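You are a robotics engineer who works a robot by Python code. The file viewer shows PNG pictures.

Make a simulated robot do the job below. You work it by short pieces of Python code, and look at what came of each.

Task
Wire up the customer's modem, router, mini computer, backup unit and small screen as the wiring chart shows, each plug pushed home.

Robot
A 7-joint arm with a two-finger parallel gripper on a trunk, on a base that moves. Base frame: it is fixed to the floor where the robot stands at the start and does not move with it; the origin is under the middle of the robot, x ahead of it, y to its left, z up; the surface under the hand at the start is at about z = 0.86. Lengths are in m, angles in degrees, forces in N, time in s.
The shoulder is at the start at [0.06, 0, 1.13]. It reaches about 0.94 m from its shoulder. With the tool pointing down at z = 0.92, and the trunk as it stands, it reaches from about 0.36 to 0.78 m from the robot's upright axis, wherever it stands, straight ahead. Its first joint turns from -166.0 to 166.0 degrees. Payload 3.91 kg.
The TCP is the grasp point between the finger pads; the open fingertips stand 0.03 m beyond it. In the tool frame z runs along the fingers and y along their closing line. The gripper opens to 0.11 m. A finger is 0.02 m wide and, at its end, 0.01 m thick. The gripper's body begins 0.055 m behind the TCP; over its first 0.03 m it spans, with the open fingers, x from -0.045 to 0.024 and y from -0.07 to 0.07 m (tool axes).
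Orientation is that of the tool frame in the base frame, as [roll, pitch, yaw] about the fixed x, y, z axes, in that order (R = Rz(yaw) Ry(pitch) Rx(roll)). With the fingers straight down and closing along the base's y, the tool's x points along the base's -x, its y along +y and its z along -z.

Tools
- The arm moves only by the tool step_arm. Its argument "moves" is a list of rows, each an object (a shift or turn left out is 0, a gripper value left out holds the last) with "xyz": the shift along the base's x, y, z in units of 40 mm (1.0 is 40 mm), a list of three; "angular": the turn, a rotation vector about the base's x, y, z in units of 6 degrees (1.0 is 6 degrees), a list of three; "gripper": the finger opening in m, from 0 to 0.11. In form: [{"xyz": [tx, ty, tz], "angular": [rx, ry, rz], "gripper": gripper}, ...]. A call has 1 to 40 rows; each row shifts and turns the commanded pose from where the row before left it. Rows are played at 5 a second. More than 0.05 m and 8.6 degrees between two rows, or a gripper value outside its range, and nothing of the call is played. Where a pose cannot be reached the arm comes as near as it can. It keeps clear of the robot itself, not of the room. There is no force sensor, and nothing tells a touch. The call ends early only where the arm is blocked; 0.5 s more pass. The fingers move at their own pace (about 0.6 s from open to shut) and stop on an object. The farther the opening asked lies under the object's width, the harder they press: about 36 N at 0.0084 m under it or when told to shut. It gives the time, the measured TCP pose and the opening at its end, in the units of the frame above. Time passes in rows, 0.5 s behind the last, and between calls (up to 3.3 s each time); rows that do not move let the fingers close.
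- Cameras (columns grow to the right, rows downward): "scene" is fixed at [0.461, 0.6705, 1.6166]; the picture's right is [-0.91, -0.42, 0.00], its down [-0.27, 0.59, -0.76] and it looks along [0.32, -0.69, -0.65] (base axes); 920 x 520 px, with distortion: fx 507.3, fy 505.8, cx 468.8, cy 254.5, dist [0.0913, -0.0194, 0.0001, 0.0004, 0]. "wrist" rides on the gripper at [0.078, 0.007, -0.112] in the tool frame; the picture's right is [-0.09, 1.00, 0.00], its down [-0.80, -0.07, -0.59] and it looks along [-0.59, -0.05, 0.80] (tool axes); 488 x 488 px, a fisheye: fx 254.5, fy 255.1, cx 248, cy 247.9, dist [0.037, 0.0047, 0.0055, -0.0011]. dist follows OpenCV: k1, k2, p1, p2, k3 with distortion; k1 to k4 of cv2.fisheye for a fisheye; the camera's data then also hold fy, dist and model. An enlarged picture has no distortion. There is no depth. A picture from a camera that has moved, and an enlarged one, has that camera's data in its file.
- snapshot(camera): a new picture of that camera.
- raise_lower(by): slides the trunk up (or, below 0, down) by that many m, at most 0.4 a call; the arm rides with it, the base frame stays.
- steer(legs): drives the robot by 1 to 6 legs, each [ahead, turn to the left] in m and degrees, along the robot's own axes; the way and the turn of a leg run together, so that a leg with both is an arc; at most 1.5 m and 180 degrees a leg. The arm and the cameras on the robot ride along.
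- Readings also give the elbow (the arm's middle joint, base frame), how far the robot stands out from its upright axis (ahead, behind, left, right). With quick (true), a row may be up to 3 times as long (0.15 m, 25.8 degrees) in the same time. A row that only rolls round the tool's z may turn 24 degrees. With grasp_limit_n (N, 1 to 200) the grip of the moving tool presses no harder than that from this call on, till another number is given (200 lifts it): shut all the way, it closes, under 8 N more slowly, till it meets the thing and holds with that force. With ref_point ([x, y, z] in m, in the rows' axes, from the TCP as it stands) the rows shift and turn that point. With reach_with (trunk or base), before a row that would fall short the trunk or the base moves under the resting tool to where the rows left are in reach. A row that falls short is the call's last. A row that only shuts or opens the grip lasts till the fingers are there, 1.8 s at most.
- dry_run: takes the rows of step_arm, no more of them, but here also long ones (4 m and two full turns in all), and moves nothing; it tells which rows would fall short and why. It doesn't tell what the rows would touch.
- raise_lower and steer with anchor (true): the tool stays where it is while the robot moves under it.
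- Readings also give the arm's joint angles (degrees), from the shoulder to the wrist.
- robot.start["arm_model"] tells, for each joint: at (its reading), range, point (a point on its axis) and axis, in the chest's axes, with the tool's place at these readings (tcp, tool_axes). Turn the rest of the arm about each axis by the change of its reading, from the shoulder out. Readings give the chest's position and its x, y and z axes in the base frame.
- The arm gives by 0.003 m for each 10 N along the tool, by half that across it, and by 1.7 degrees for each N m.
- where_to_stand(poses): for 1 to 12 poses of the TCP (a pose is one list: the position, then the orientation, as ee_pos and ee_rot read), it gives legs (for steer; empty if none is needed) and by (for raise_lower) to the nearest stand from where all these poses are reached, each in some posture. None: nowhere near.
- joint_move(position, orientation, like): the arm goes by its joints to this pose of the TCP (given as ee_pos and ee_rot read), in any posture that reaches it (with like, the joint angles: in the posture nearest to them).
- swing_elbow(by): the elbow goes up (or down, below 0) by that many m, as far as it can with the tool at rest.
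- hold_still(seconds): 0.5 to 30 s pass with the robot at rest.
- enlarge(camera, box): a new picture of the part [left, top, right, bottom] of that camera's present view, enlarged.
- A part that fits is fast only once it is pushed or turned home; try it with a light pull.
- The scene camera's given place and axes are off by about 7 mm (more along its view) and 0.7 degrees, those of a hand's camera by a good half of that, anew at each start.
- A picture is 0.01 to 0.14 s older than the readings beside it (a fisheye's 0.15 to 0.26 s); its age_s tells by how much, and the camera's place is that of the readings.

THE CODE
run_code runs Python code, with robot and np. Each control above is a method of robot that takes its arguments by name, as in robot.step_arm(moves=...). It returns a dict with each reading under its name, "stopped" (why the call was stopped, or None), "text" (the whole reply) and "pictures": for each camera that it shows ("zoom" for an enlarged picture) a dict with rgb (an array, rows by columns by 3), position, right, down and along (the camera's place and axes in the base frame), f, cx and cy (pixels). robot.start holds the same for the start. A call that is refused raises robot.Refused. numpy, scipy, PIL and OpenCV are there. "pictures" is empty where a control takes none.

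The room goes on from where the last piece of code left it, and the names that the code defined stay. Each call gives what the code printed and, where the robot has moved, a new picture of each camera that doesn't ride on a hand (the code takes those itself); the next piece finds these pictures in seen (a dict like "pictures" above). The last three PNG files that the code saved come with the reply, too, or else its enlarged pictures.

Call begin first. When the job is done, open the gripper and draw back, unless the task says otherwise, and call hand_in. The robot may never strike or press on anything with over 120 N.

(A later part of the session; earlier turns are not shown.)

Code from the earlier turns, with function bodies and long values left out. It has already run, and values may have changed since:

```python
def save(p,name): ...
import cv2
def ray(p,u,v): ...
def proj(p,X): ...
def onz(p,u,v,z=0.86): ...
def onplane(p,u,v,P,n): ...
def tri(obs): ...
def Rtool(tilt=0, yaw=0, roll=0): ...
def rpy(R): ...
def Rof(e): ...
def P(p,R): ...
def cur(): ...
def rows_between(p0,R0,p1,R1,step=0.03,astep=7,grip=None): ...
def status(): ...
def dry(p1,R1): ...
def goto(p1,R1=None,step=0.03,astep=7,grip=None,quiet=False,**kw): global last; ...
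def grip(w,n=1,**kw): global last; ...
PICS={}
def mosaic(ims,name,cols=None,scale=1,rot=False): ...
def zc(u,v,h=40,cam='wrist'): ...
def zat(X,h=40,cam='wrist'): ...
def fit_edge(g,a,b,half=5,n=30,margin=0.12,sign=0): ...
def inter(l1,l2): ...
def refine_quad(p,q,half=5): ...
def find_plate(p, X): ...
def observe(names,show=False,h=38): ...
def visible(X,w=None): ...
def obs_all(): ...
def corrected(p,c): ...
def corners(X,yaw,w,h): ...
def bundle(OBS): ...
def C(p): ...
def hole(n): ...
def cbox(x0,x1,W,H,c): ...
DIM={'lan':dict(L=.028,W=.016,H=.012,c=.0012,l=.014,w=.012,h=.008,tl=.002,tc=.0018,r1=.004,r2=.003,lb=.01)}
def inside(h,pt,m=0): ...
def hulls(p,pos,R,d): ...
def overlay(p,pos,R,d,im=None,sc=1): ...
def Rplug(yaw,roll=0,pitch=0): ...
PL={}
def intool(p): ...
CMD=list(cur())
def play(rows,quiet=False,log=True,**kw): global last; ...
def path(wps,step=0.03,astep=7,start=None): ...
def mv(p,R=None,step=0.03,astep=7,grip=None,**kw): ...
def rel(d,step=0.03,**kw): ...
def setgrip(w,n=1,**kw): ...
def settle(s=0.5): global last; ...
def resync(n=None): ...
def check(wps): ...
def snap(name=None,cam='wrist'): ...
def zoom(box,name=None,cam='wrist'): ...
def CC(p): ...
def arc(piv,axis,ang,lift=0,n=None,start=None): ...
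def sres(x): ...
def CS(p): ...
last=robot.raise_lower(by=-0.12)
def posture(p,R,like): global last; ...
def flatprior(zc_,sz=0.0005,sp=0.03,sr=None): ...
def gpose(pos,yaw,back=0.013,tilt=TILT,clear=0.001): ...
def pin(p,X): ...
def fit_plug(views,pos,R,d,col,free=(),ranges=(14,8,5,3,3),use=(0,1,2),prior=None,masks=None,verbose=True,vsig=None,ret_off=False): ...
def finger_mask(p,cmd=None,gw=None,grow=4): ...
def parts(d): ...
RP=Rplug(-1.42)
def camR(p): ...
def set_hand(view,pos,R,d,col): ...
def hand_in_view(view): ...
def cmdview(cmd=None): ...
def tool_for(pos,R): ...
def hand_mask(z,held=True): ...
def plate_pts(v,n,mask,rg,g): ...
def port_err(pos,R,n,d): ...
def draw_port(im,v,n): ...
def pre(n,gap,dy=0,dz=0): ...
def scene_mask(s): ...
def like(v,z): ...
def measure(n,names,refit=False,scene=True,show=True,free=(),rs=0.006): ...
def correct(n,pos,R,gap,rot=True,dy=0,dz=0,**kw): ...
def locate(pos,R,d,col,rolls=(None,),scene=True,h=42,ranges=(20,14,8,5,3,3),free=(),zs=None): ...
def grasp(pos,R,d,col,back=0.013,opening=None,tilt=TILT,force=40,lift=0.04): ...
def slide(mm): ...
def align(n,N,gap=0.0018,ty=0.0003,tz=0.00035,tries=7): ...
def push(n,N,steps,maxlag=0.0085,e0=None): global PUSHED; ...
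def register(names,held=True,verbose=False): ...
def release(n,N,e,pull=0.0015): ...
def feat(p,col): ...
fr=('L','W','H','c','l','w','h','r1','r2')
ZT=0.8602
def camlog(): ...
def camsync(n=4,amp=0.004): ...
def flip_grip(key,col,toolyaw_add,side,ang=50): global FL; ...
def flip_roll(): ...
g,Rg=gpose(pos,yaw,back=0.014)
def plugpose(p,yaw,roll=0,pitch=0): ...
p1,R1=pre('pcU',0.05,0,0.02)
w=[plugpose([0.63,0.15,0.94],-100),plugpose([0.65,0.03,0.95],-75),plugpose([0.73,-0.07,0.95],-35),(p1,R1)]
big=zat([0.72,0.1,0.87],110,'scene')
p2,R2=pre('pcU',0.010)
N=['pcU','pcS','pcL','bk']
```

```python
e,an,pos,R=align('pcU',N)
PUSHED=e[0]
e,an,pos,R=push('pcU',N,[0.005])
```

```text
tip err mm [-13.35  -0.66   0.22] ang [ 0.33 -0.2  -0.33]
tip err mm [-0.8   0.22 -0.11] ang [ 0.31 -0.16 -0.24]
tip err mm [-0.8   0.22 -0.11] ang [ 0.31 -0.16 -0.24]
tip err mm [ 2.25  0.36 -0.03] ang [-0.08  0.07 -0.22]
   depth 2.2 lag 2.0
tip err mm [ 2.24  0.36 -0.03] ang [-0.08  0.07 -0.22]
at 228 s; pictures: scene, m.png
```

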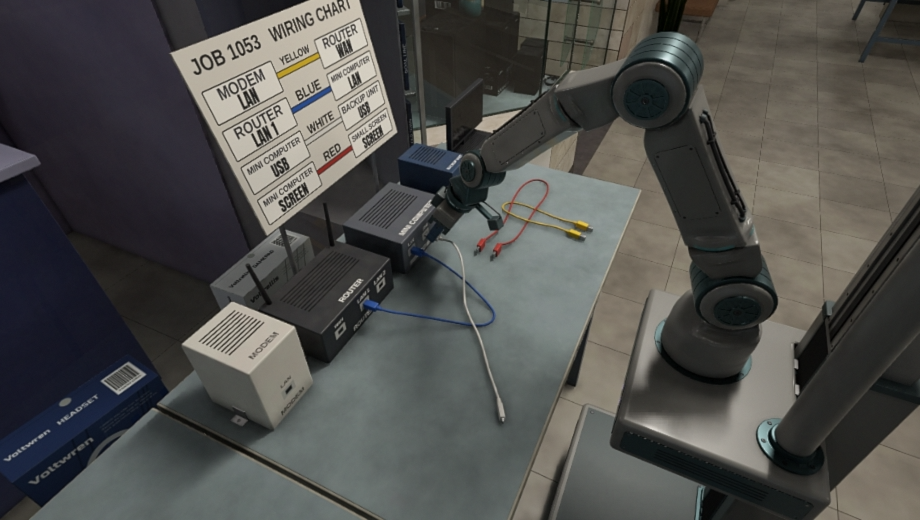

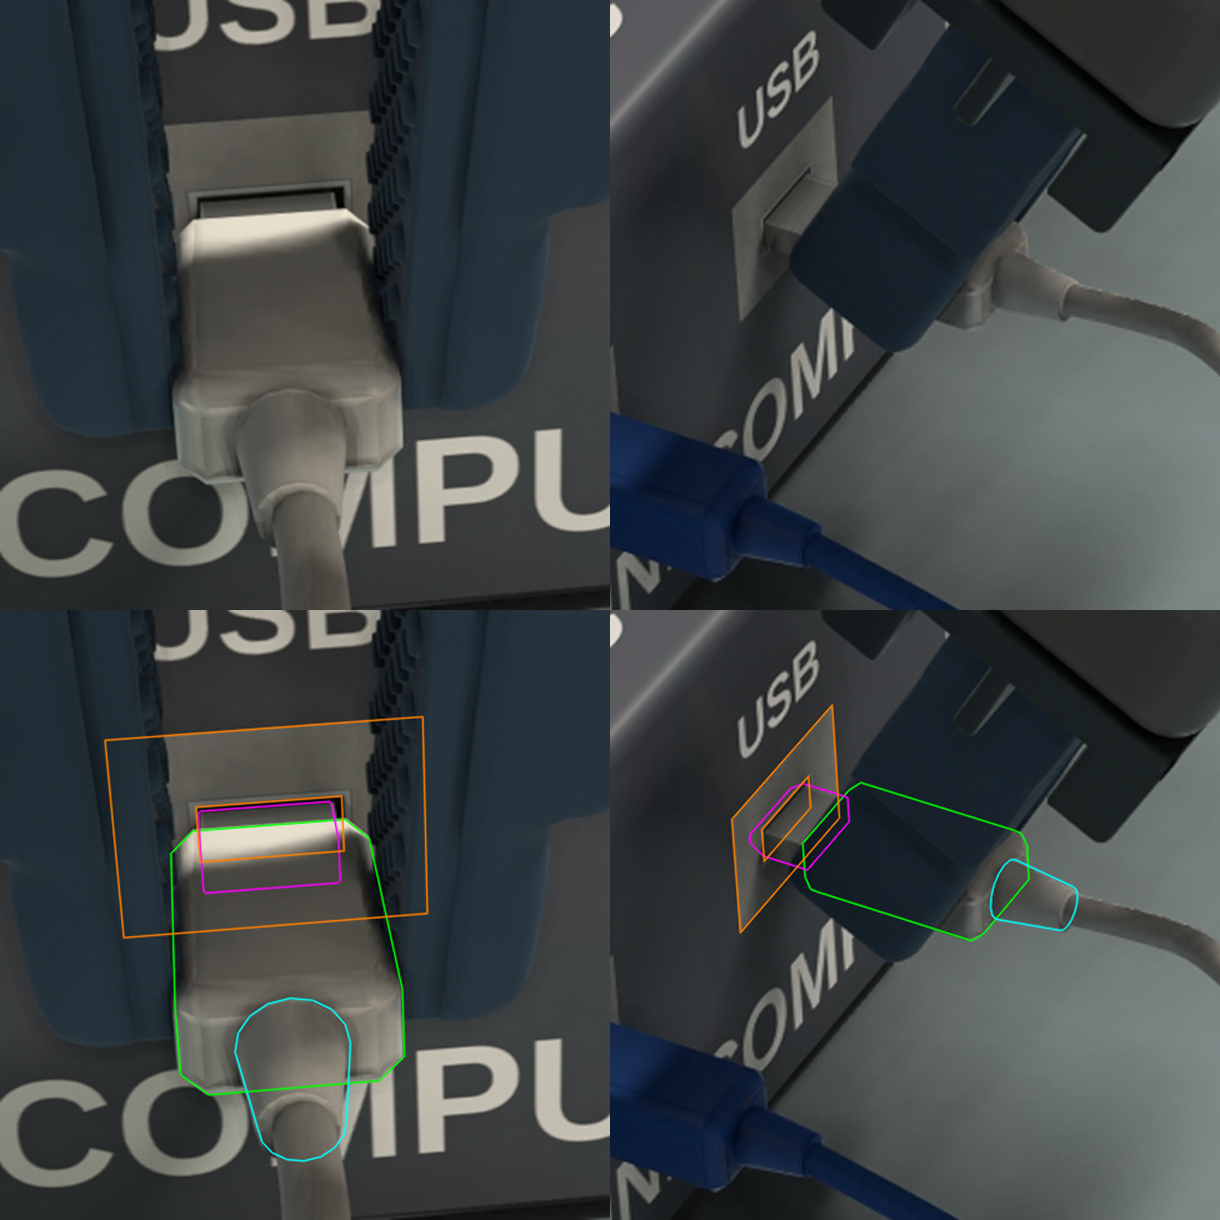

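```python
e,an,pos,R=push('pcU',N,[0.003,0.002,0.0015,0.0015,0.001,0.001,0.001,0.001])
```

```text
cmd [ 0.8771 -0.0958  0.9352] meas-cmd [-4.1  0.7  0.2] [-0.2  0.4 -0.2] w 0.0157 q [-12  26 -18 112  31  16 -28] el z 1.3383 
tip err mm [ 3.66  0.36 -0.1 ] ang [-0.16  0.4  -0.42]
   depth 3.7 lag 3.5
cmd [ 0.8791 -0.0958  0.9352] meas-cmd [-5.5  1.   0.2] [-0.   0.4 -0. ] w 0.0157 q [-12  26 -18 112  30  16 -28] el z 1.3365 
tip err mm [ 4.29  0.27 -0.04] ang [-0.05  0.4  -0.3 ]
   depth 4.3 lag 4.9
cmd [ 0.8806 -0.0958  0.9352] meas-cmd [-7.4  0.3  0. ] [-0.1  0.6 -0.2] w 0.0157 q [-13  26 -19 111  30  16 -27] el z 1.3359 
tip err mm [ 5.06  0.3  -0.11] ang [-0.11  0.58 -0.44]
   depth 5.1 lag 5.6
cmd [ 0.8821 -0.0959  0.9352] meas-cmd [-5.9  1.2  0.1] [-0.1  0.5 -0.1] w 0.0157 q [-12  26 -18 111  30  17 -27] el z 1.3363 
tip err mm [ 7.94  0.24 -0.06] ang [-0.03  0.4  -0.29]
   depth 7.9 lag 4.3
cmd [ 0.8831 -0.0959  0.9352] meas-cmd [-6.4  1.2  0.1] [-0.1  0.5  0. ] w 0.0157 q [-12  26 -18 111  30  17 -27] el z 1.336 
tip err mm [ 8.35  0.2  -0.07] ang [-0.07  0.43 -0.21]
   depth 8.3 lag 4.9
tip err mm [ 8.35  0.2  -0.07] ang [-0.07  0.43 -0.21]
at 234 s; pictures: scene, m.png
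```

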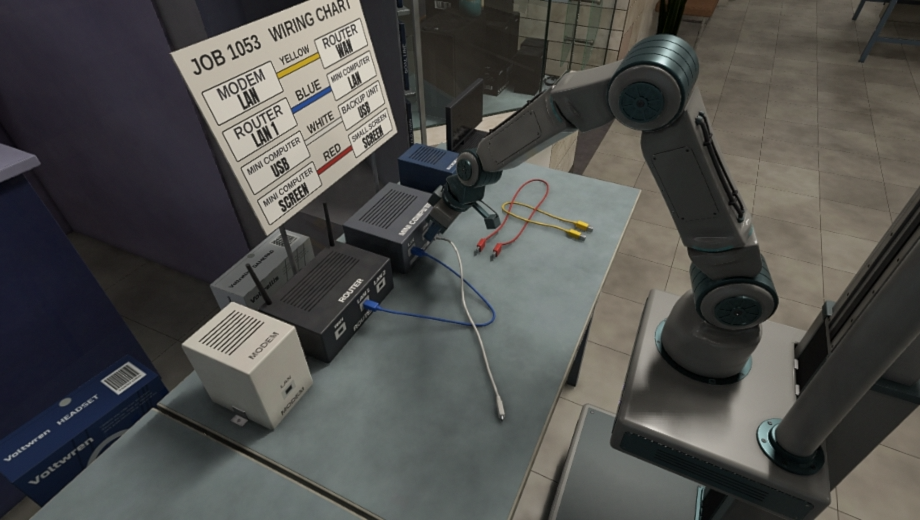

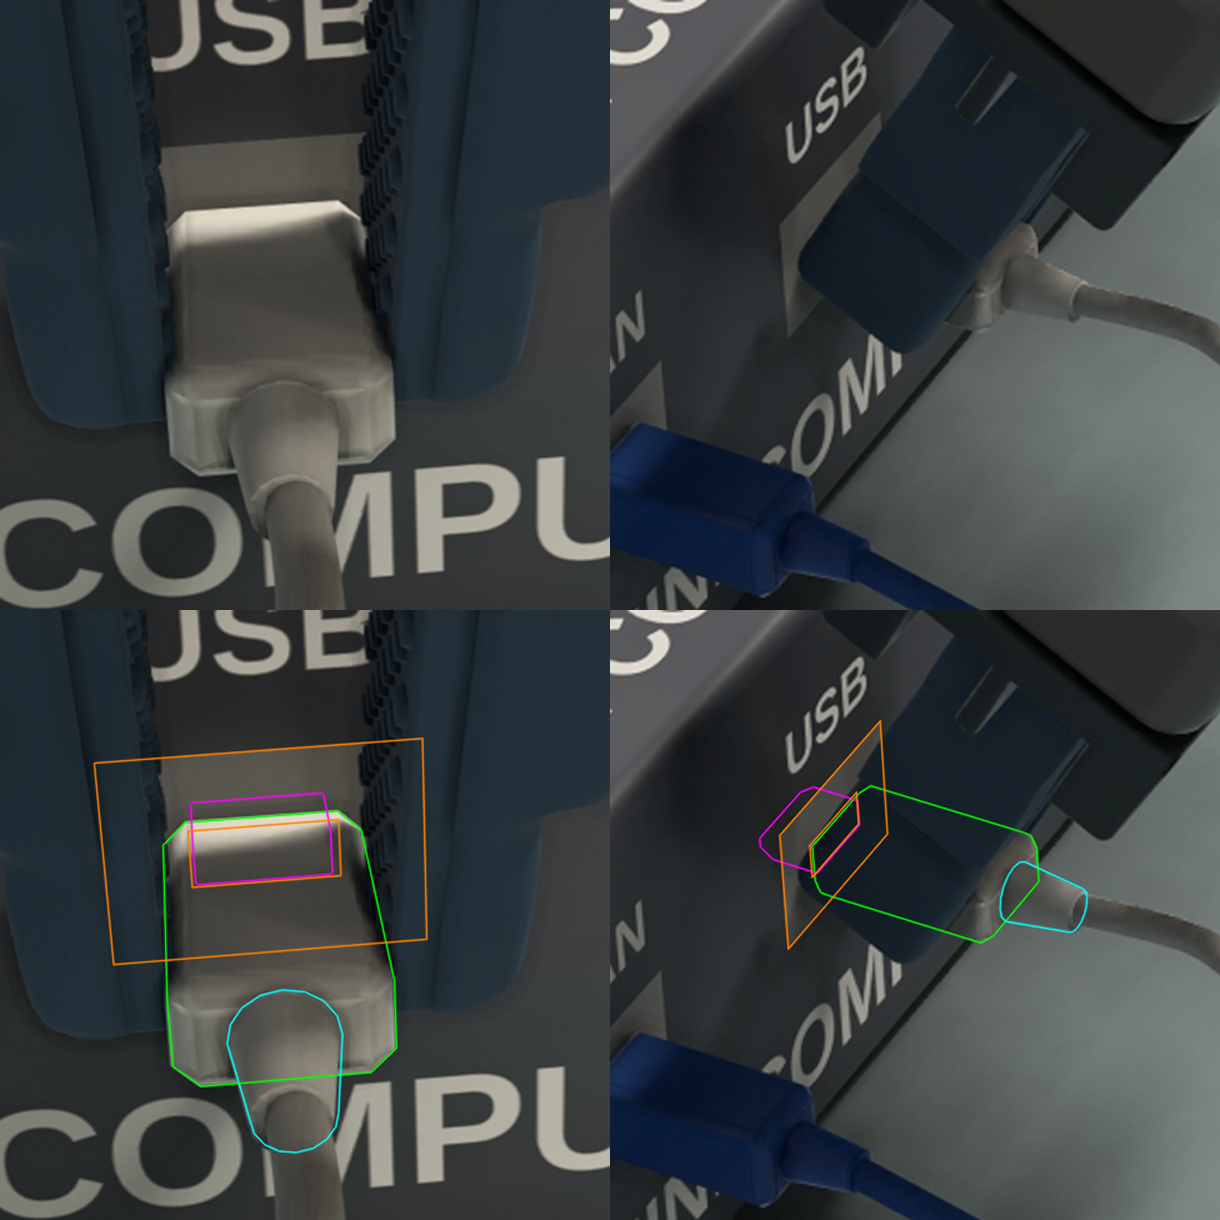

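```python
def bottom(n,N,e,maxn=4,maxlag=0.0085):
    global PUSHED
    for k in range(maxn):
        d0=e[0];rel(RP[:,0]*0.001,step=0.0015,log=False,quiet=True);settle();PUSHED+=0.001
        e,an,pos,R=measure(n,N,show=False);print('   depth %.2f lag %.1f'%(e[0]*1e3,(PUSHED-e[0])*1e3))
        if e[0]-d0<0.00015 or PUSHED-e[0]>maxlag: break
    return e
e=bottom('pcU',N,e)
release('pcU',N,e)
```

```text
cmd [ 0.8841 -0.0959  0.9352] meas-cmd [-5.5  0.8  0.4] [-0.1  0.5 -0.2] w 0.0157 q [-12  26 -19 110  30  17 -27] el z 1.335 
tip err mm [ 9.1   0.23 -0.13] ang [-0.07  0.61 -0.33]
   depth 9.10 lag 5.1
cmd [ 0.8851 -0.096   0.9352] meas-cmd [-6.4  0.9  0.4] [-0.   0.6 -0.1] w 0.0157 q [-13  26 -19 110  30  17 -27] el z 1.335 
tip err mm [ 9.13  0.23 -0.15] ang [-0.07  0.69 -0.33]
   depth 9.13 lag 6.1
after light pull: tip err mm [ 9.11  0.21 -0.08] ang [-0.15 -0.38 -0.41]
cmd [ 0.8025 -0.0954  1.0155] meas-cmd [-1.1  0.8 -1.1] [-0.1 -0.2 -0.1] w 0.0278 q [-25   9 -31 121  15  22 -15] el z 1.3811
at 242 s; pictures: scene, m.png
```

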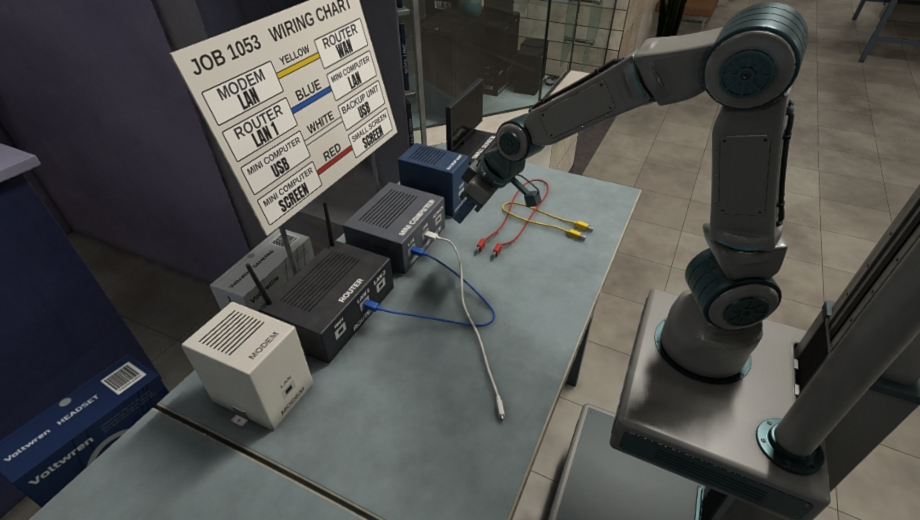

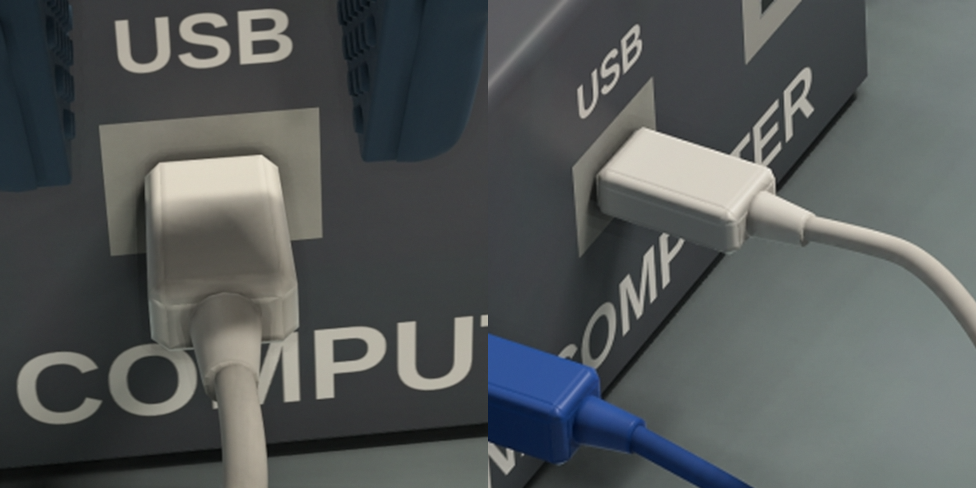

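```python
yb=C(PICS['yb'])
fy1=onz(yb,222,628-488,0.8675);fy2=onz(yb,428,660-488,0.8675);print(fy1,fy2,onz(yb,208,790-488,0.8675),onz(yb,392,812-488,0.8675))
cy=(fy1+fy2)/2+[0.01,0,0]
VY=[yb]
for p,R in (([0.66,-0.25,0.97],Rtool(0,-30)),([0.63,-0.33,0.955],Rtool(25,-75)),([0.64,-0.32,0.955],Rtool(0,0))):
    mv(p,R,grip=0.09);settle()
    VY.append(C(zat(cy,55)))
ra=C(PICS['ra'])
fr2=onz(ra,392,150,0.87);fr1=onz(ra,340,318,0.87);print(fr1,fr2,onz(ra,270,160,0.87),onz(ra,228,322,0.87))
cr=(fr1+fr2)/2+[0,-0.01,0]
VR=[ra]
for p,R in (([0.79,-0.22,0.97],Rtool(10,60)),([0.80,-0.19,0.97],Rtool(20,0)),([0.79,-0.19,0.98],Rtool(0,-60))):
    mv(p,R,grip=0.09);settle()
    VR.append(C(zat(cr,55)))
mv([0.70,-0.25,1.15],Rtool(0,0));settle()
VY.append(CS(zat(cy,20,'scene')));VR.append(CS(zat(cr,20,'scene')))
crop=lambda v,im=None:(v['rgb'] if im is None else im)[:488,:488] if v.get('cam')!='scene' else (v['rgb'] if im is None else im)[:488,216:704]
def fit2(VV,keys,inits,d,col,free=(),name='m.png'):
    sg=[.4 if v.get('cam')=='scene' else .6 for v in VV];ims=[v['rgb'] for v in VV]
    for k,(p0,R0) in zip(keys,inits):
        PL[k]=fit_plug(VV,p0,R0,d,col,free=free,vsig=sg,ranges=(24,16,12,8,5,4,3,3))
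        ims=[overlay(v,PL[k][0]+o,*PL[k][1:],im=im) for v,o,im in zip(VV,fit_plug.off,ims)]
    mosaic([crop(v,im) for v,im in zip(VV,ims)],name,3)
DIM['lan'].update(L=.028,W=.015,H=.013,c=.002,l=.0132,r1=.00425,r2=.0031)
fit2(VY,['y1','y2'],[(fy1,Rplug(180,90)),(fy2,Rplug(180,90))],DIM['lan'],'yellow',fr)
DIM['hdmi']=dict(DIM['usba'],W=.02,H=.011,w=.014,h=.0045,l=.009)
fit2(VR,['r1','r2'],[(fr1,Rplug(90,90)),(fr2,Rplug(90,90))],DIM['hdmi'],'red',fr,'r.png')
```

```text
[ 0.5907 -0.32    0.8675] [ 0.5993 -0.2795  0.8675] [ 0.6193 -0.3256  0.8675] [ 0.6269 -0.2859  0.8675]
cmd [ 0.66 -0.25  0.97] meas-cmd [-1.8  1.6 -1.7] [-0.1 -0.   0.1] w 0.0899 q [-14  14 -46 122  13  49 -10] el z 1.3741 
cmd [ 0.63  -0.33   0.955] meas-cmd [-1.9  0.3 -1.1] [-0.2  0.2 -0. ] w 0.0899 q [-31  18 -69 132   0  22  41] el z 1.3663 
cmd [ 0.64  -0.32   0.955] meas-cmd [-1.4 -0.5 -0.7] [-0.5 -0.1  0.1] w 0.0899 q [  8  16 -33 119  11  48 -48] el z 1.3663 
[ 0.7972 -0.1353  0.87  ] [ 0.7561 -0.1348  0.87  ] [ 0.7559 -0.1641  0.87  ] [ 0.7958 -0.1652  0.87  ]
cmd [ 0.79 -0.22  0.97] meas-cmd [-0.7 -0.2 -0. ] [-0.1  0.   0. ] w 0.0899 q [ 10  24 -14 102  19  55 -94] el z 1.3415 
cmd [ 0.8  -0.19  0.97] meas-cmd [-1.3 -1.  -1.3] [-0.1  0.1 -0.2] w 0.0899 q [ -5  18 -24 114  25  32 -37] el z 1.3629 
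cmd [ 0.79 -0.19  0.98] meas-cmd [-1.1 -0.8 -0.9] [-0.   0.2 -0.2] w 0.0899 q [-19  28 -44 101  22  60  28] el z 1.3308 
cmd [ 0.7  -0.25  1.15] meas-cmd [-2.1 -1.4 -0.9] [-0.4 -0.2 -0.1] w 0.0899 q [-11   7 -39  96   4  79 -29] el z 1.3809 
n [149, 123, 130, 131, 147] med px [0.29, 0.11, 0.21, 0.17, 0.35] pos [ 0.5907 -0.3205  0.8677] rpy [ 91.    0.8 168.9] {'L': 27.74, 'W': 14.85, 'H': 13.26, 'c': 1.97, 'l': 13.03, 'w': 11.89, 'h': 7.72, 'r1': 4.29, 'r2': 2.94} [[0.2, 0.4, -0.1], [0.4, 0.6, -0.2], [-0.7, 0.1, -0.0], [-0.0, -0.8, -0.0], [0.0, -0.1, 0.1]]
n [134, 127, 166, 133, 141] med px [0.26, 0.2, 0.44, 0.31, 0.25] pos [ 0.5981 -0.2813  0.8679] rpy [ 87.7  -0.7 168.4] {'L': 28.32, 'W': 15.22, 'H': 12.9, 'c': 2.11, 'l': 12.71, 'w': 13.32, 'h': 7.0, 'r1': 4.31, 'r2': 2.95} [[0.1, 0.3, 0.0], [0.7, 0.5, -0.2], [-0.3, 0.1, 0.0], [-0.8, -0.7, -0.2], [0.1, -0.1, 0.2]]
n [105, 89, 122, 107, 108] med px [0.12, 0.14, 0.18, 0.32, 0.27] pos [ 0.7948 -0.1396  0.8717] rpy [90.2  0.2 89. ] {'L': 27.23, 'W': 20.49, 'H': 10.3, 'c': 1.63, 'l': 9.2, 'w': 13.93, 'h': 4.74, 'r1': 4.03, 'r2': 2.98} [[0.7, -0.4, 0.1], [-0.4, 0.2, 0.0], [0.1, 0.3, 0.1], [-1.1, -0.5, -0.2], [0.3, 0.2, -0.0]]
n [112, 74, 149, 109, 100] med px [0.18, 0.32, 0.19, 0.16, 0.13] pos [ 0.7549 -0.139   0.8717] rpy [90.4  0.7 89. ] {'L': 27.15, 'W': 20.18, 'H': 10.4, 'c': 1.59, 'l': 9.38, 'w': 13.45, 'h': 4.46, 'r1': 3.98, 'r2': 3.03} [[0.7, -0.3, -0.0], [-0.5, 0.1, -0.1], [0.2, 0.2, 0.2], [-0.8, -0.3, 0.1], [0.2, 0.1, -0.1]]
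at 261 s; pictures: scene, m.png, r.png
```

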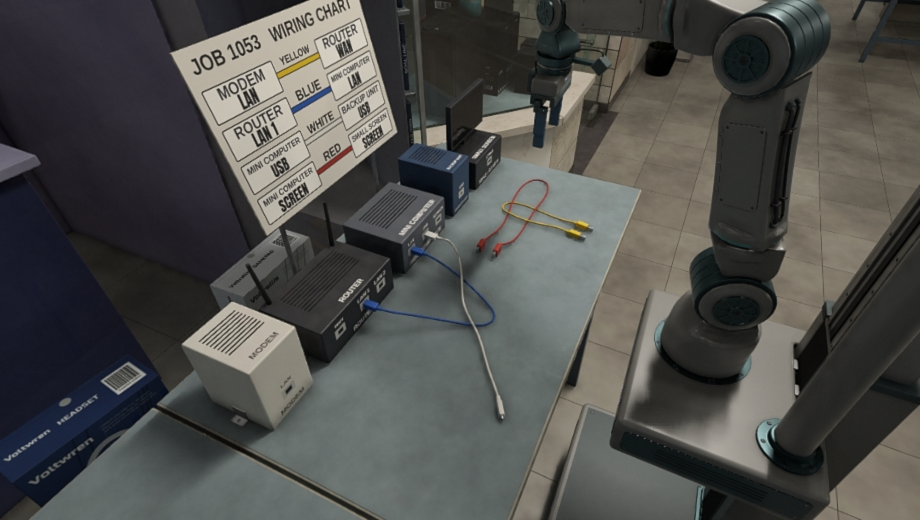

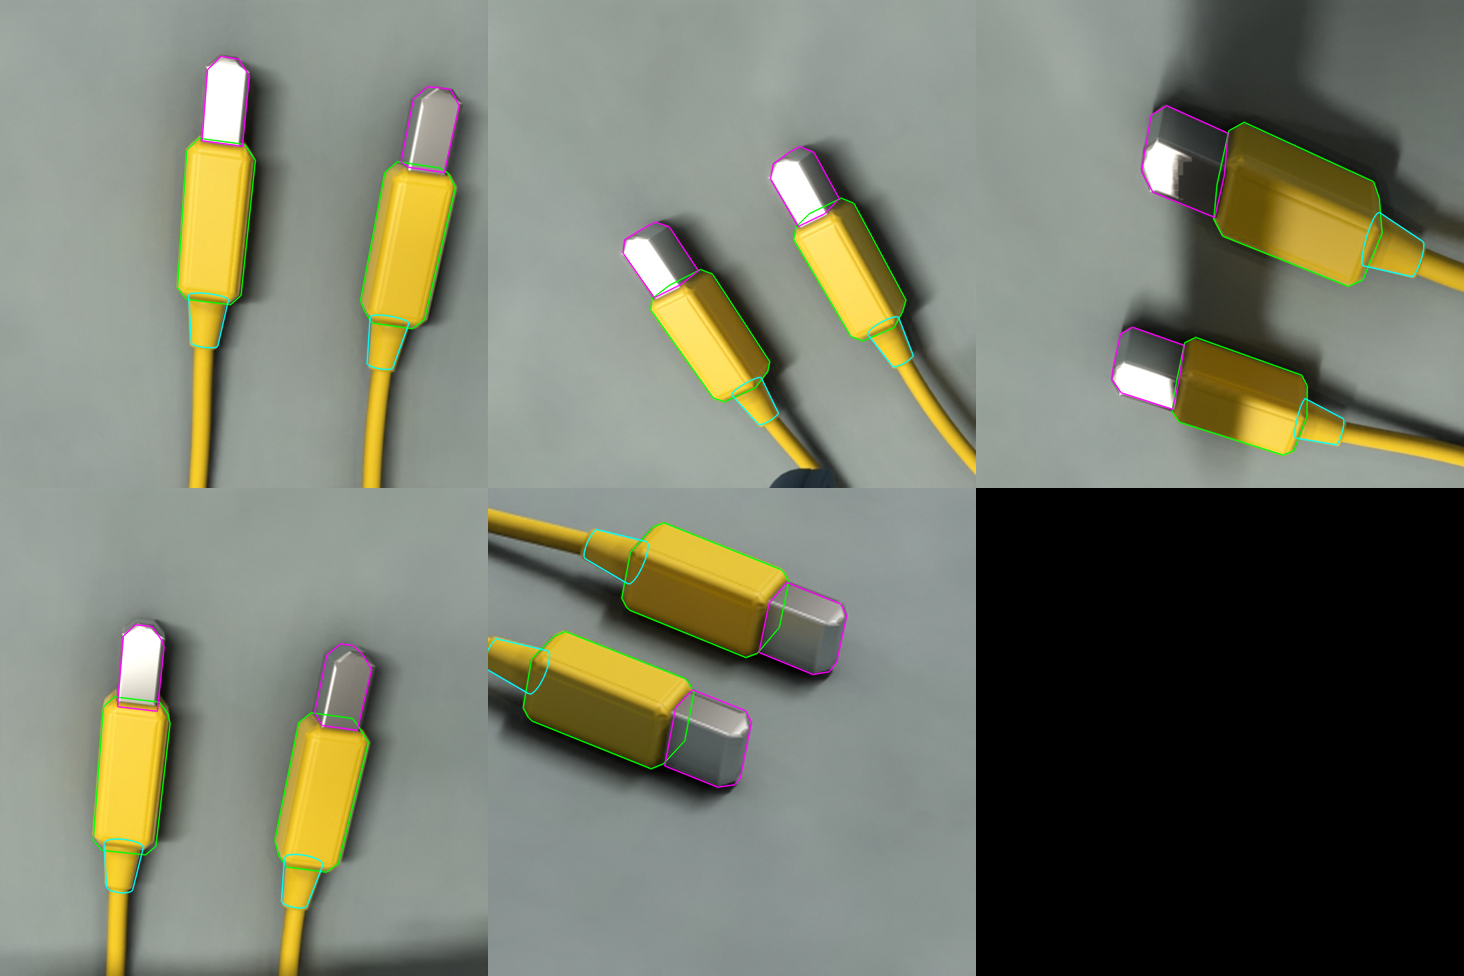

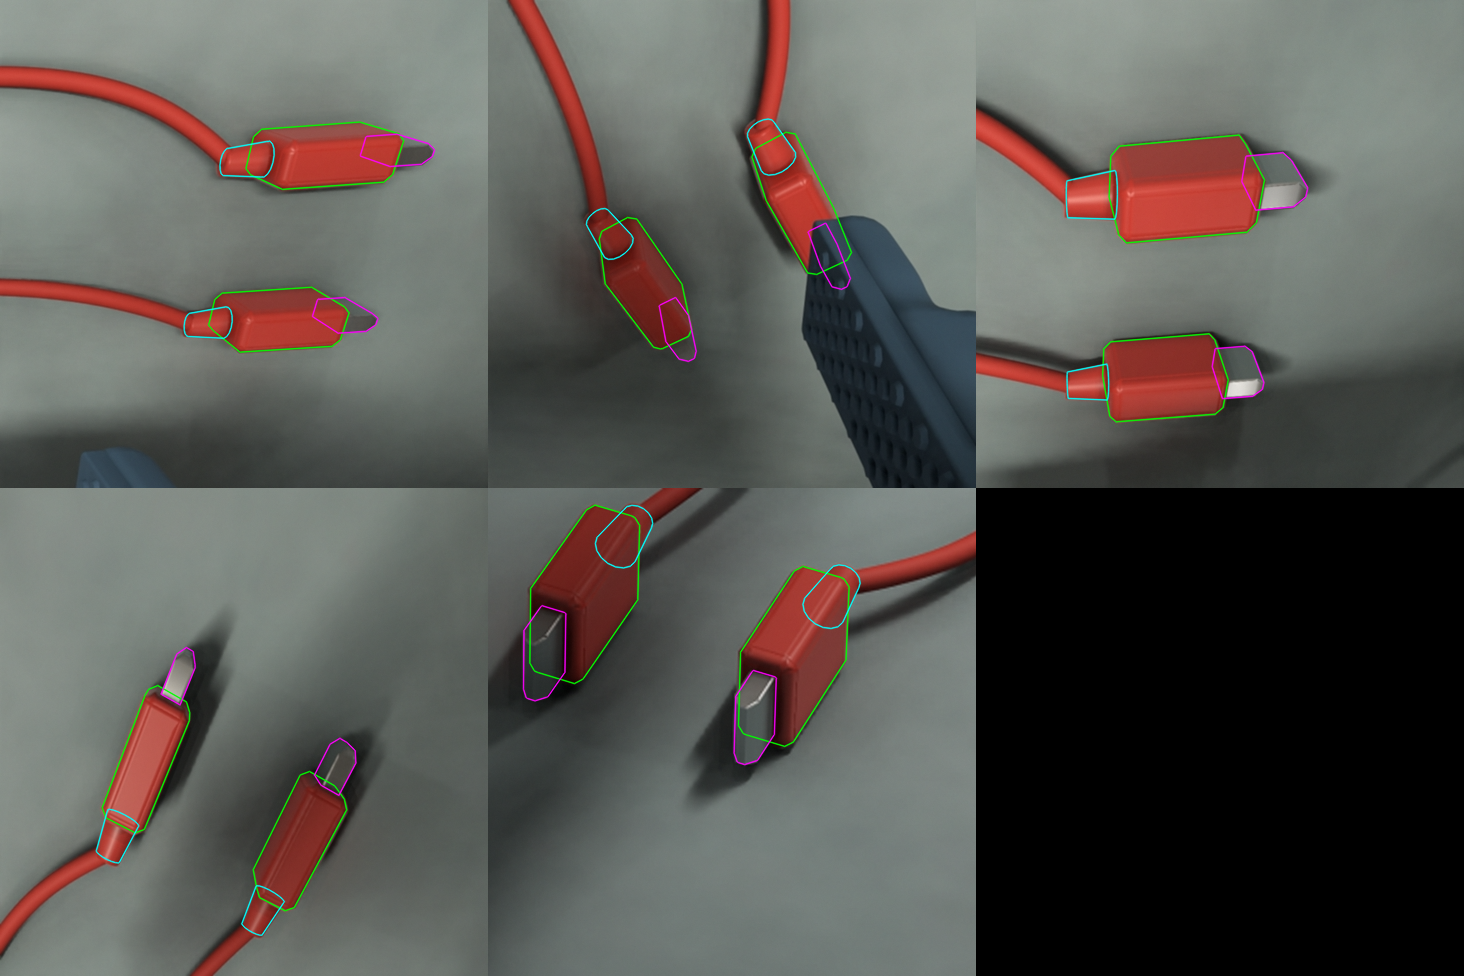

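```python
DIM['lan'].update(L=.028,W=.015,H=.013,c=.002,l=.013,w=.0118,h=.008,r1=.0043,r2=.003)
DIM['hdmi']=dict(PL['r1'][2],L=.0272,W=.0204,H=.0104,c=.0016,l=.0093,w=.014,h=.0045)
for k in('y1','y2'):PL[k]=(PL[k][0],PL[k][1],DIM['lan'])
for k in('r1','r2'):PL[k]=(PL[k][0],PL[k][1],DIM['hdmi'])
mv([0.62,-0.32,1.0],Rtool(0,-10))
flip_grip('y1','yellow',-180,+1)
```

```text
cmd [ 0.62 -0.32  1.  ] meas-cmd [-0.9 -1.  -0.6] [-0.3 -0.2 -0.1] w 0.0899 q [ -3  11 -46 118  10  54 -38] el z 1.375 
cmd [ 0.6045 -0.3232  0.945 ] meas-cmd [-1.3 -0.9 -0.6] [-0.5 -0.2  0. ] w 0.0275 q [  1  16 -44 124  15  45 -44] el z 1.3685 
camsync mm [-2.7  -0.67  0.08] sd [0.79 0.34 0.83] deg [-0.34 -0.25 -0.01]
n [182] med px [0.5] pos [ 0.5904 -0.3204  0.8677] rpy [ 91.3   0.  168.7] {} 
every row is in reach
cmd [ 0.6041 -0.3232  0.8997] meas-cmd [ 1.1  0.2 -0.3] [ 0.1  0.2 -0.2] w 0.0121 q [  6  21 -40 126  22  39 -49] el z 1.3548
at 271 s; pictures: scene, m.png
```

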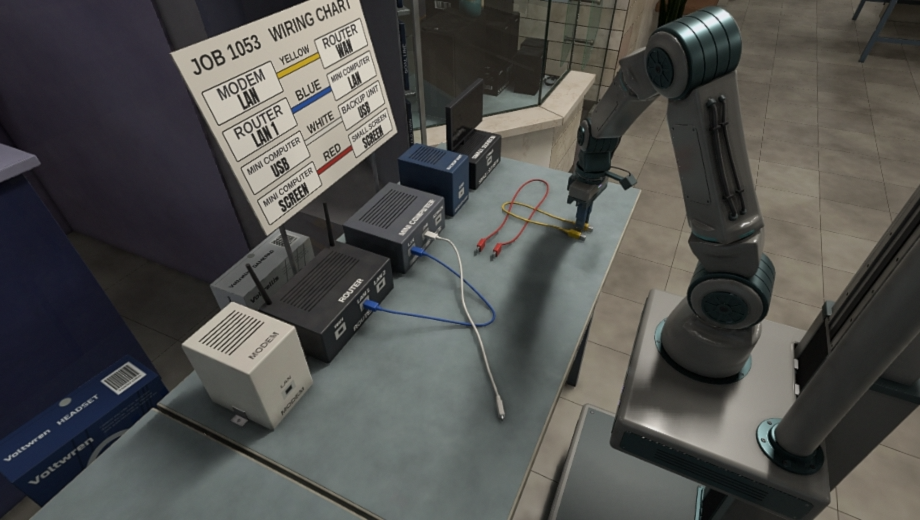

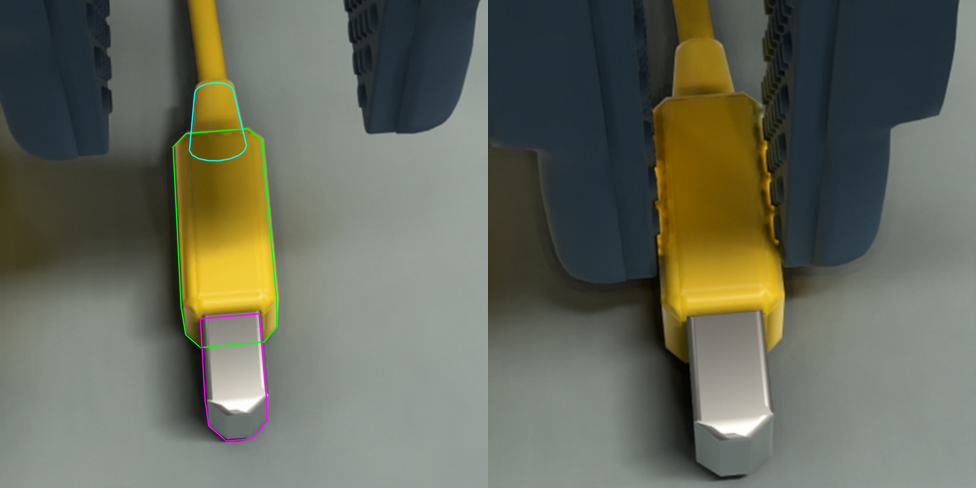

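```python
assert 0.0105<last['gripper_width']<0.0135
a=flip_roll()
```

```text
cmd [ 0.5977 -0.3551  0.8934] meas-cmd [ 1.9 -0.4 -0.8] [0.  0.1 0.3] w 0.0121 q [ 40  42 -26 104  42  88 -77] el z 1.2688 
cmd [ 0.6041 -0.3232  0.955 ] meas-cmd [1.4 1.1 0.7] [-0.   0.4 -0.2] w 0.0804 q [  5  14 -39 123  11  47 -40] el z 1.374
at 280 s; pictures: scene, m.png
```

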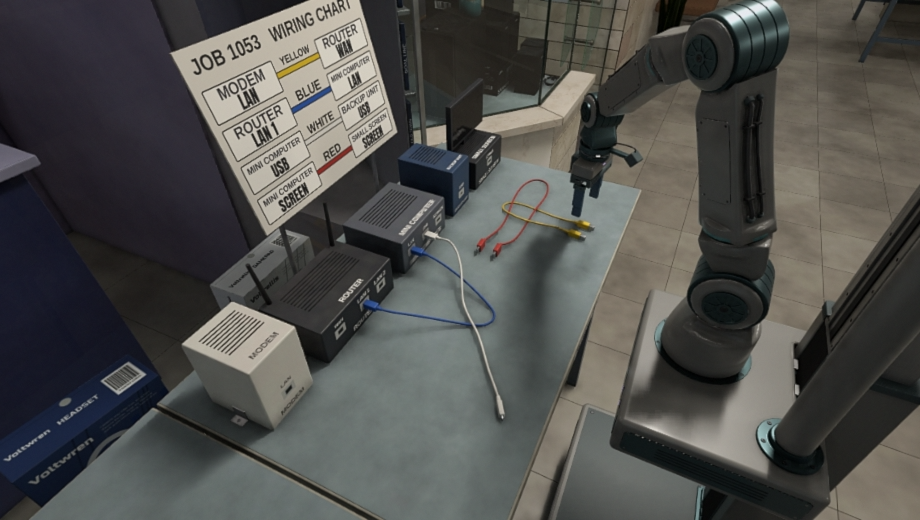

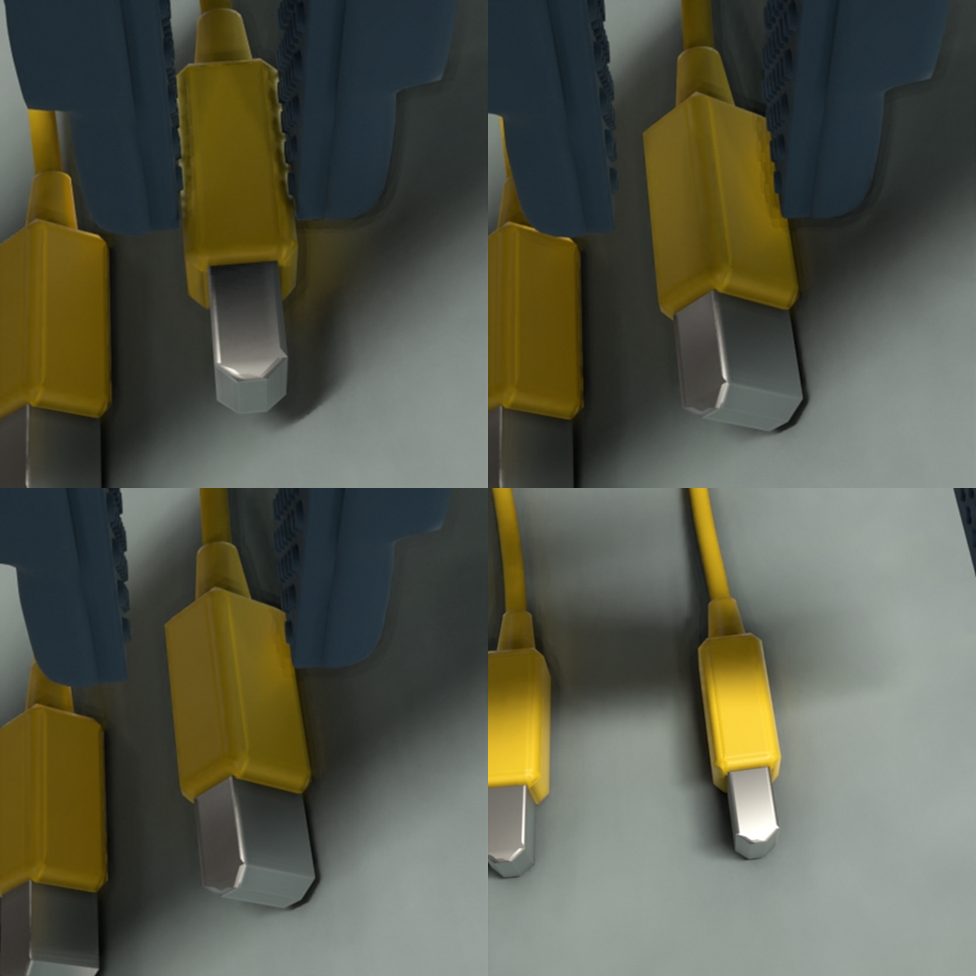

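```python
flip_grip('y2','yellow',-180,-1)
assert 0.0105<last['gripper_width']<0.0135
a=flip_roll()
```

```text
cmd [ 0.6118 -0.2841  0.945 ] meas-cmd [ 1.4 -0.1 -0.2] [-0.1  0.4  0.1] w 0.0642 q [  1  12 -38 127  10  44 -33] el z 1.3737 
camsync mm [0.11 0.09 0.65] sd [0.54 0.42 0.41] deg [-0.18  0.35  0.01]
n [180] med px [0.64] pos [ 0.5981 -0.281   0.8677] rpy [ 90.1  -0.1 168.3] {} 
every row is in reach
cmd [ 0.6118 -0.2838  0.8997] meas-cmd [ 1.2  0.6 -0.9] [ 0.2 -0.1  0.1] w 0.0125 q [  5  18 -34 130  17  37 -40] el z 1.3603 
cmd [ 0.6184 -0.2519  0.8934] meas-cmd [ 1.8 -1.  -0.2] [ 0.4 -0.3 -0.2] w 0.0125 q [-52  48 -68 136 -14  25  16] el z 1.2532 
cmd [ 0.6118 -0.2838  0.955 ] meas-cmd [ 2.2 -0.7 -1.1] [ 0.3 -0.2 -0. ] w 0.0803 q [-12  13 -52 126  15  46 -38] el z 1.3741
at 297 s; pictures: scene, m.png
```

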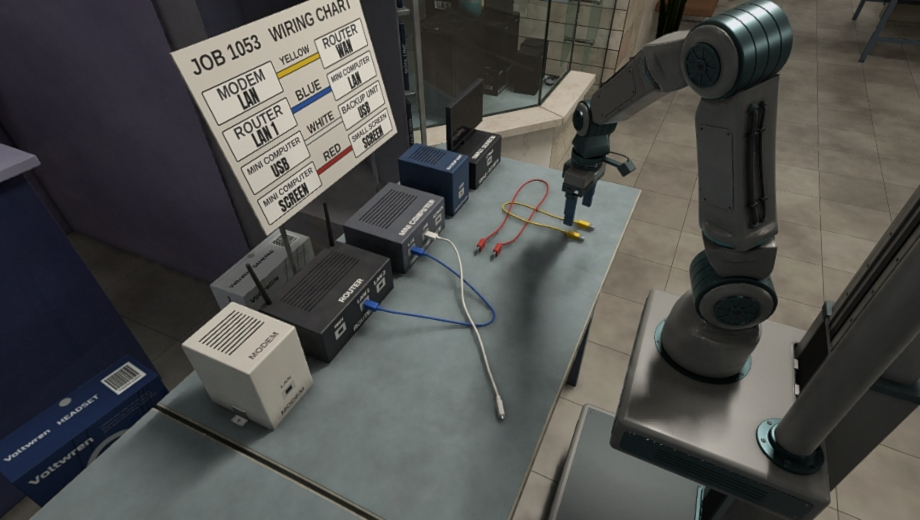

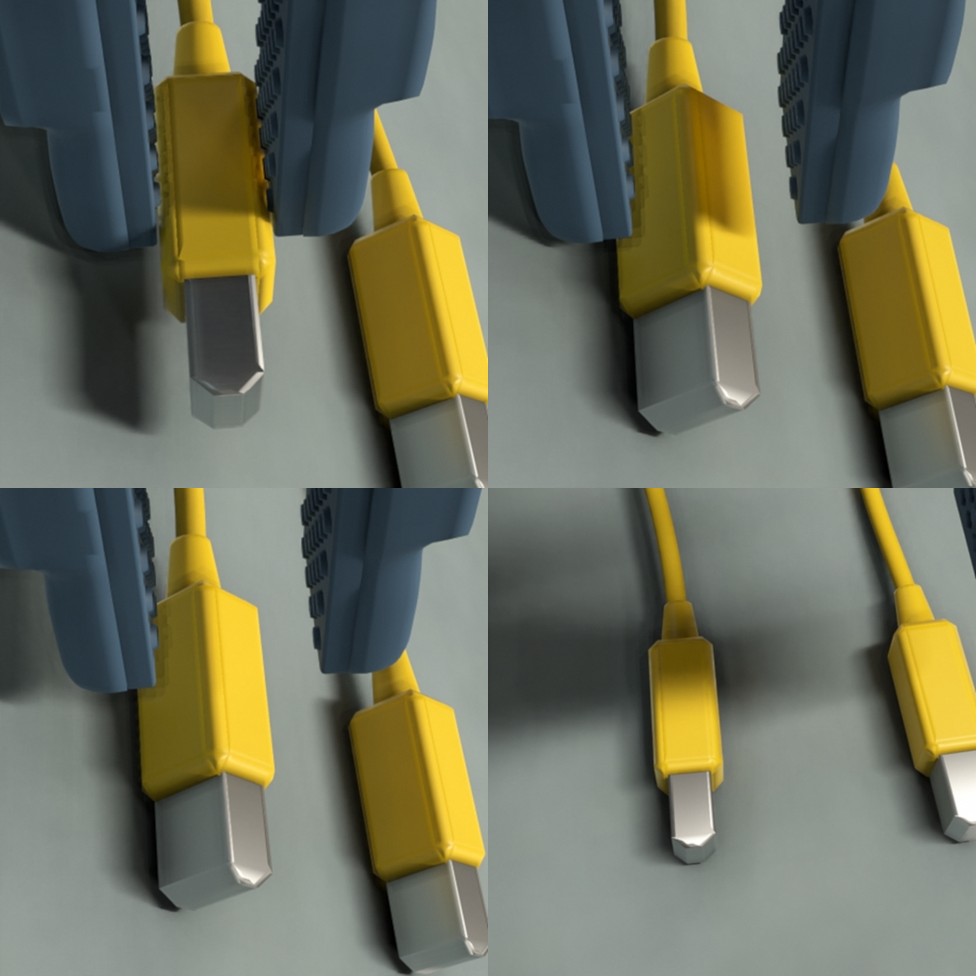

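```python
def trunk(by):
    global last
    z0=last['chest position'][2];last=robot.raise_lower(by=by);CMD[0]=CMD[0]+[0,0,last['chest position'][2]-z0]
    print(last['trunk travel left (down, up)'],np.array(last['ee_pos'])-CMD[0])
trunk(0.13)
pos,R,d=PL['y2'];yaw=rpy(R)[2]-360;c=pos-R[:,0]*0.014
w=[([c[0]+0.02,c[1],1.03],Rtool(0,-70)),([c[0]+0.02,c[1],1.0],Rtool(0,-130)),([c[0],c[1],0.95],Rtool(0,yaw))]
check(w+[([c[0],c[1],0.892],Rtool(0,yaw))])
play(path(w));setgrip(0.027);camsync()
a=zat(c,42);v=CC(a)
pos,R,d=fit_plug([v],pos,R,d,'yellow',prior=flatprior(ZT+d['W']/2,0.0002,0.01),masks=[finger_mask(v,grow=3)],ranges=(24,14,8,5,3,3))
mosaic([snap(),overlay(v,pos,R,d)],'m.png',rot=True)
```

```text
[-0.585, 0.025] [ 0.0013 -0.0012  0.0014]
every row is in reach
cmd [ 0.6118 -0.2841  0.95  ] meas-cmd [ 2.7 -0.7  1.3] [-0.3  0.3 -0.2] w 0.0803 q [-20  52 -69 132  69  51  95] el z 1.3649 
cmd [ 0.6118 -0.2841  0.95  ] meas-cmd [1.7 0.3 1.5] [-0.3  0.3 -0.2] w 0.0282 q [-20  52 -69 132  69  51  95] el z 1.3666 
camsync mm [ 3.86 -0.41  2.4 ] sd [0.37 0.36 0.46] deg [-0.24  0.19 -0.26]
n [33] med px [0.84] pos [ 0.5971 -0.2812  0.8677] rpy [ 84.5  -0.  172. ] {}
at 313 s; pictures: scene, m.png
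```

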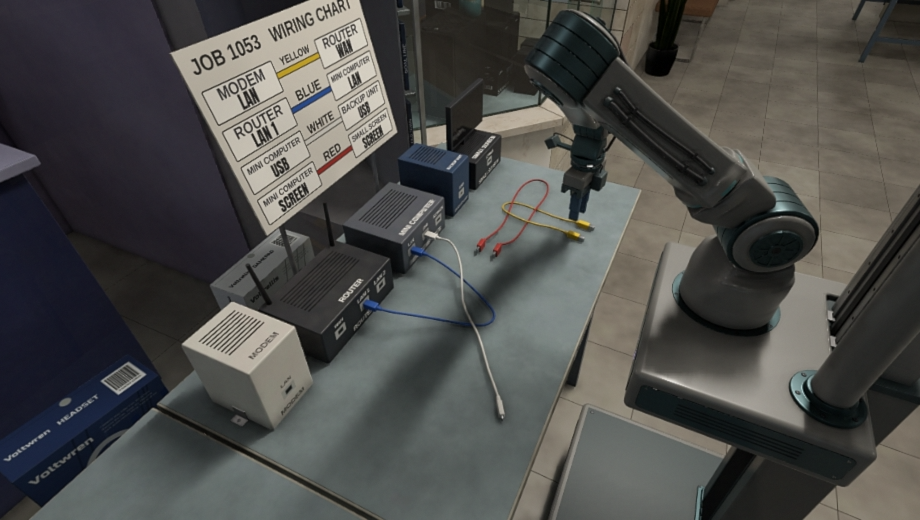

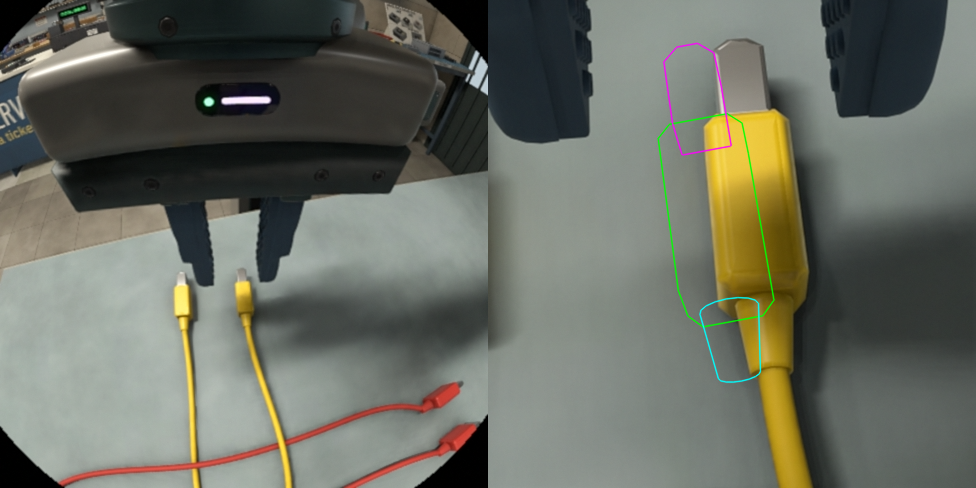

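```python
def coarse(v,pos,R,d,col,zc_=None):
    f=feat(v,col)[0];c=pos-R[:,0]*d['L']/2;uv=pin(v,c[None])[0]
    pxmm=v['f']/((c-v['position'])@v['along'])*1e-3
    thr={'yellow':0.3,'red':0.3,'blue':0.45}.get(col)
    if thr is None: thr=(np.median(f)+np.percentile(f,98))/2
    k=int(pxmm*9.0)|1
    m=cv2.morphologyEx((f>thr).astype(np.uint8),cv2.MORPH_OPEN,cv2.getStructuringElement(cv2.MORPH_ELLIPSE,(k,k)))
    n,lab,st,cen=cv2.connectedComponentsWithStats(m)
    i=1+np.argmin(np.linalg.norm(cen[1:]-uv,axis=1))
    c2=onz(v,*cen[i],zc_ or c[2]);return pos+(c2-c)+R[:,0]*0.001
pos,R,d=PL['y2'];R=Rplug(168,90);pos=coarse(v,pos,R,d,'yellow')
pos,R,d=fit_plug([v],pos,R,d,'yellow',prior=flatprior(ZT+d['W']/2,0.0002,0.01),masks=[finger_mask(v,grow=3)],ranges=(24,14,8,5,3,3))
yaw=rpy(R)[2];c=pos-R[:,0]*0.014
g=np.array([c[0],c[1],ZT+0.003+0.03])
mv(g+[0,0,0.022],Rtool(0,yaw));mv(g,step=0.008)
setgrip(0,grasp_limit_n=40,log=False);settle()
set_hand(cmdview(),pos,R,d,'yellow')
mosaic([overlay(v,pos,R,d),zat(c,42)],'m.png',rot=True)
print(rpy(R))
```

```text
n [186] med px [0.65] pos [ 0.5981 -0.2743  0.8677] rpy [ 86.8  -0.1 167.8] {} 
cmd [ 0.6118 -0.2772  0.9152] meas-cmd [-1.5  0.2 -2.2] [-0.  -0.2 -0.1] w 0.0267 q [-17  54 -62 133  77  48  90] el z 1.3446 
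cmd [ 0.6118 -0.2772  0.8932] meas-cmd [-2.5  0.6 -0.7] [-0.  -0.2 -0. ] w 0.0267 q [-15  56 -59 133  81  46  88] el z 1.333 
cmd [ 0.6118 -0.2772  0.8932] meas-cmd [-2.2  0.8 -0.8] [-0.  -0.2 -0. ] w 0.0118 q [-15  57 -59 133  81  46  88] el z 1.333 
[ 86.8018  -0.075  167.8261]
at 316 s; pictures: scene, m.png
```

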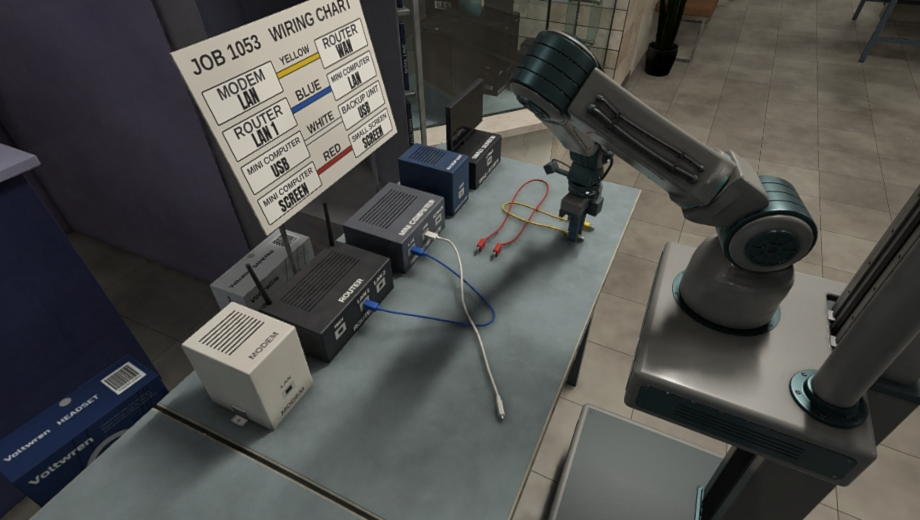

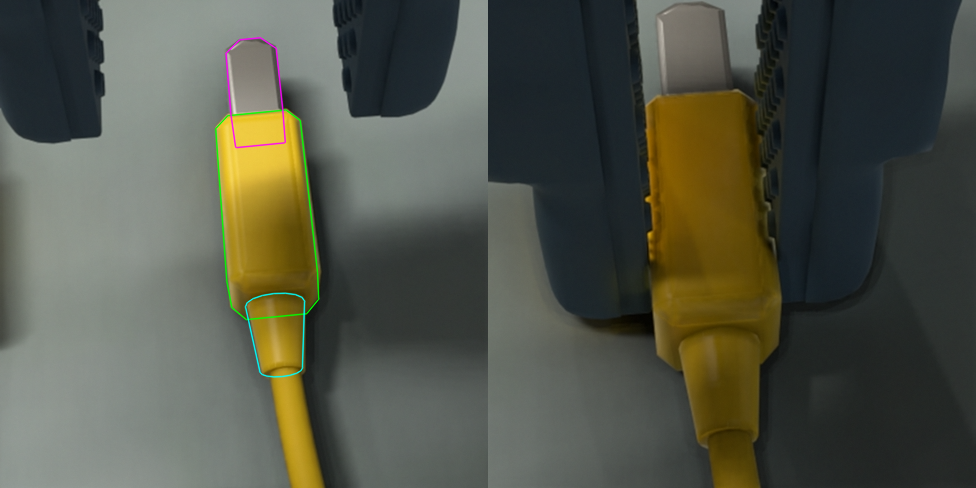

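```python
w=[([0.625,-0.277,0.96],None),([0.68,-0.28,1.04],None),([0.74,-0.285,1.10],None),([0.76,-0.29,1.16],None)]
check(w+[([0.76,-0.29,1.36],None)])
play(path(w,0.015));settle()
save(zat([0.76,-0.3,0.98],100,'scene'),'s.png')
```

```text
every row is in reach
cmd [ 0.76 -0.29  1.16] meas-cmd [-0.8 -0.4  0. ] [-0.1 -0.3 -0. ] w 0.0118 q [-25  47 -83  96  48  81 128] el z 1.3967
at 321 s; pictures: scene, s.png
```

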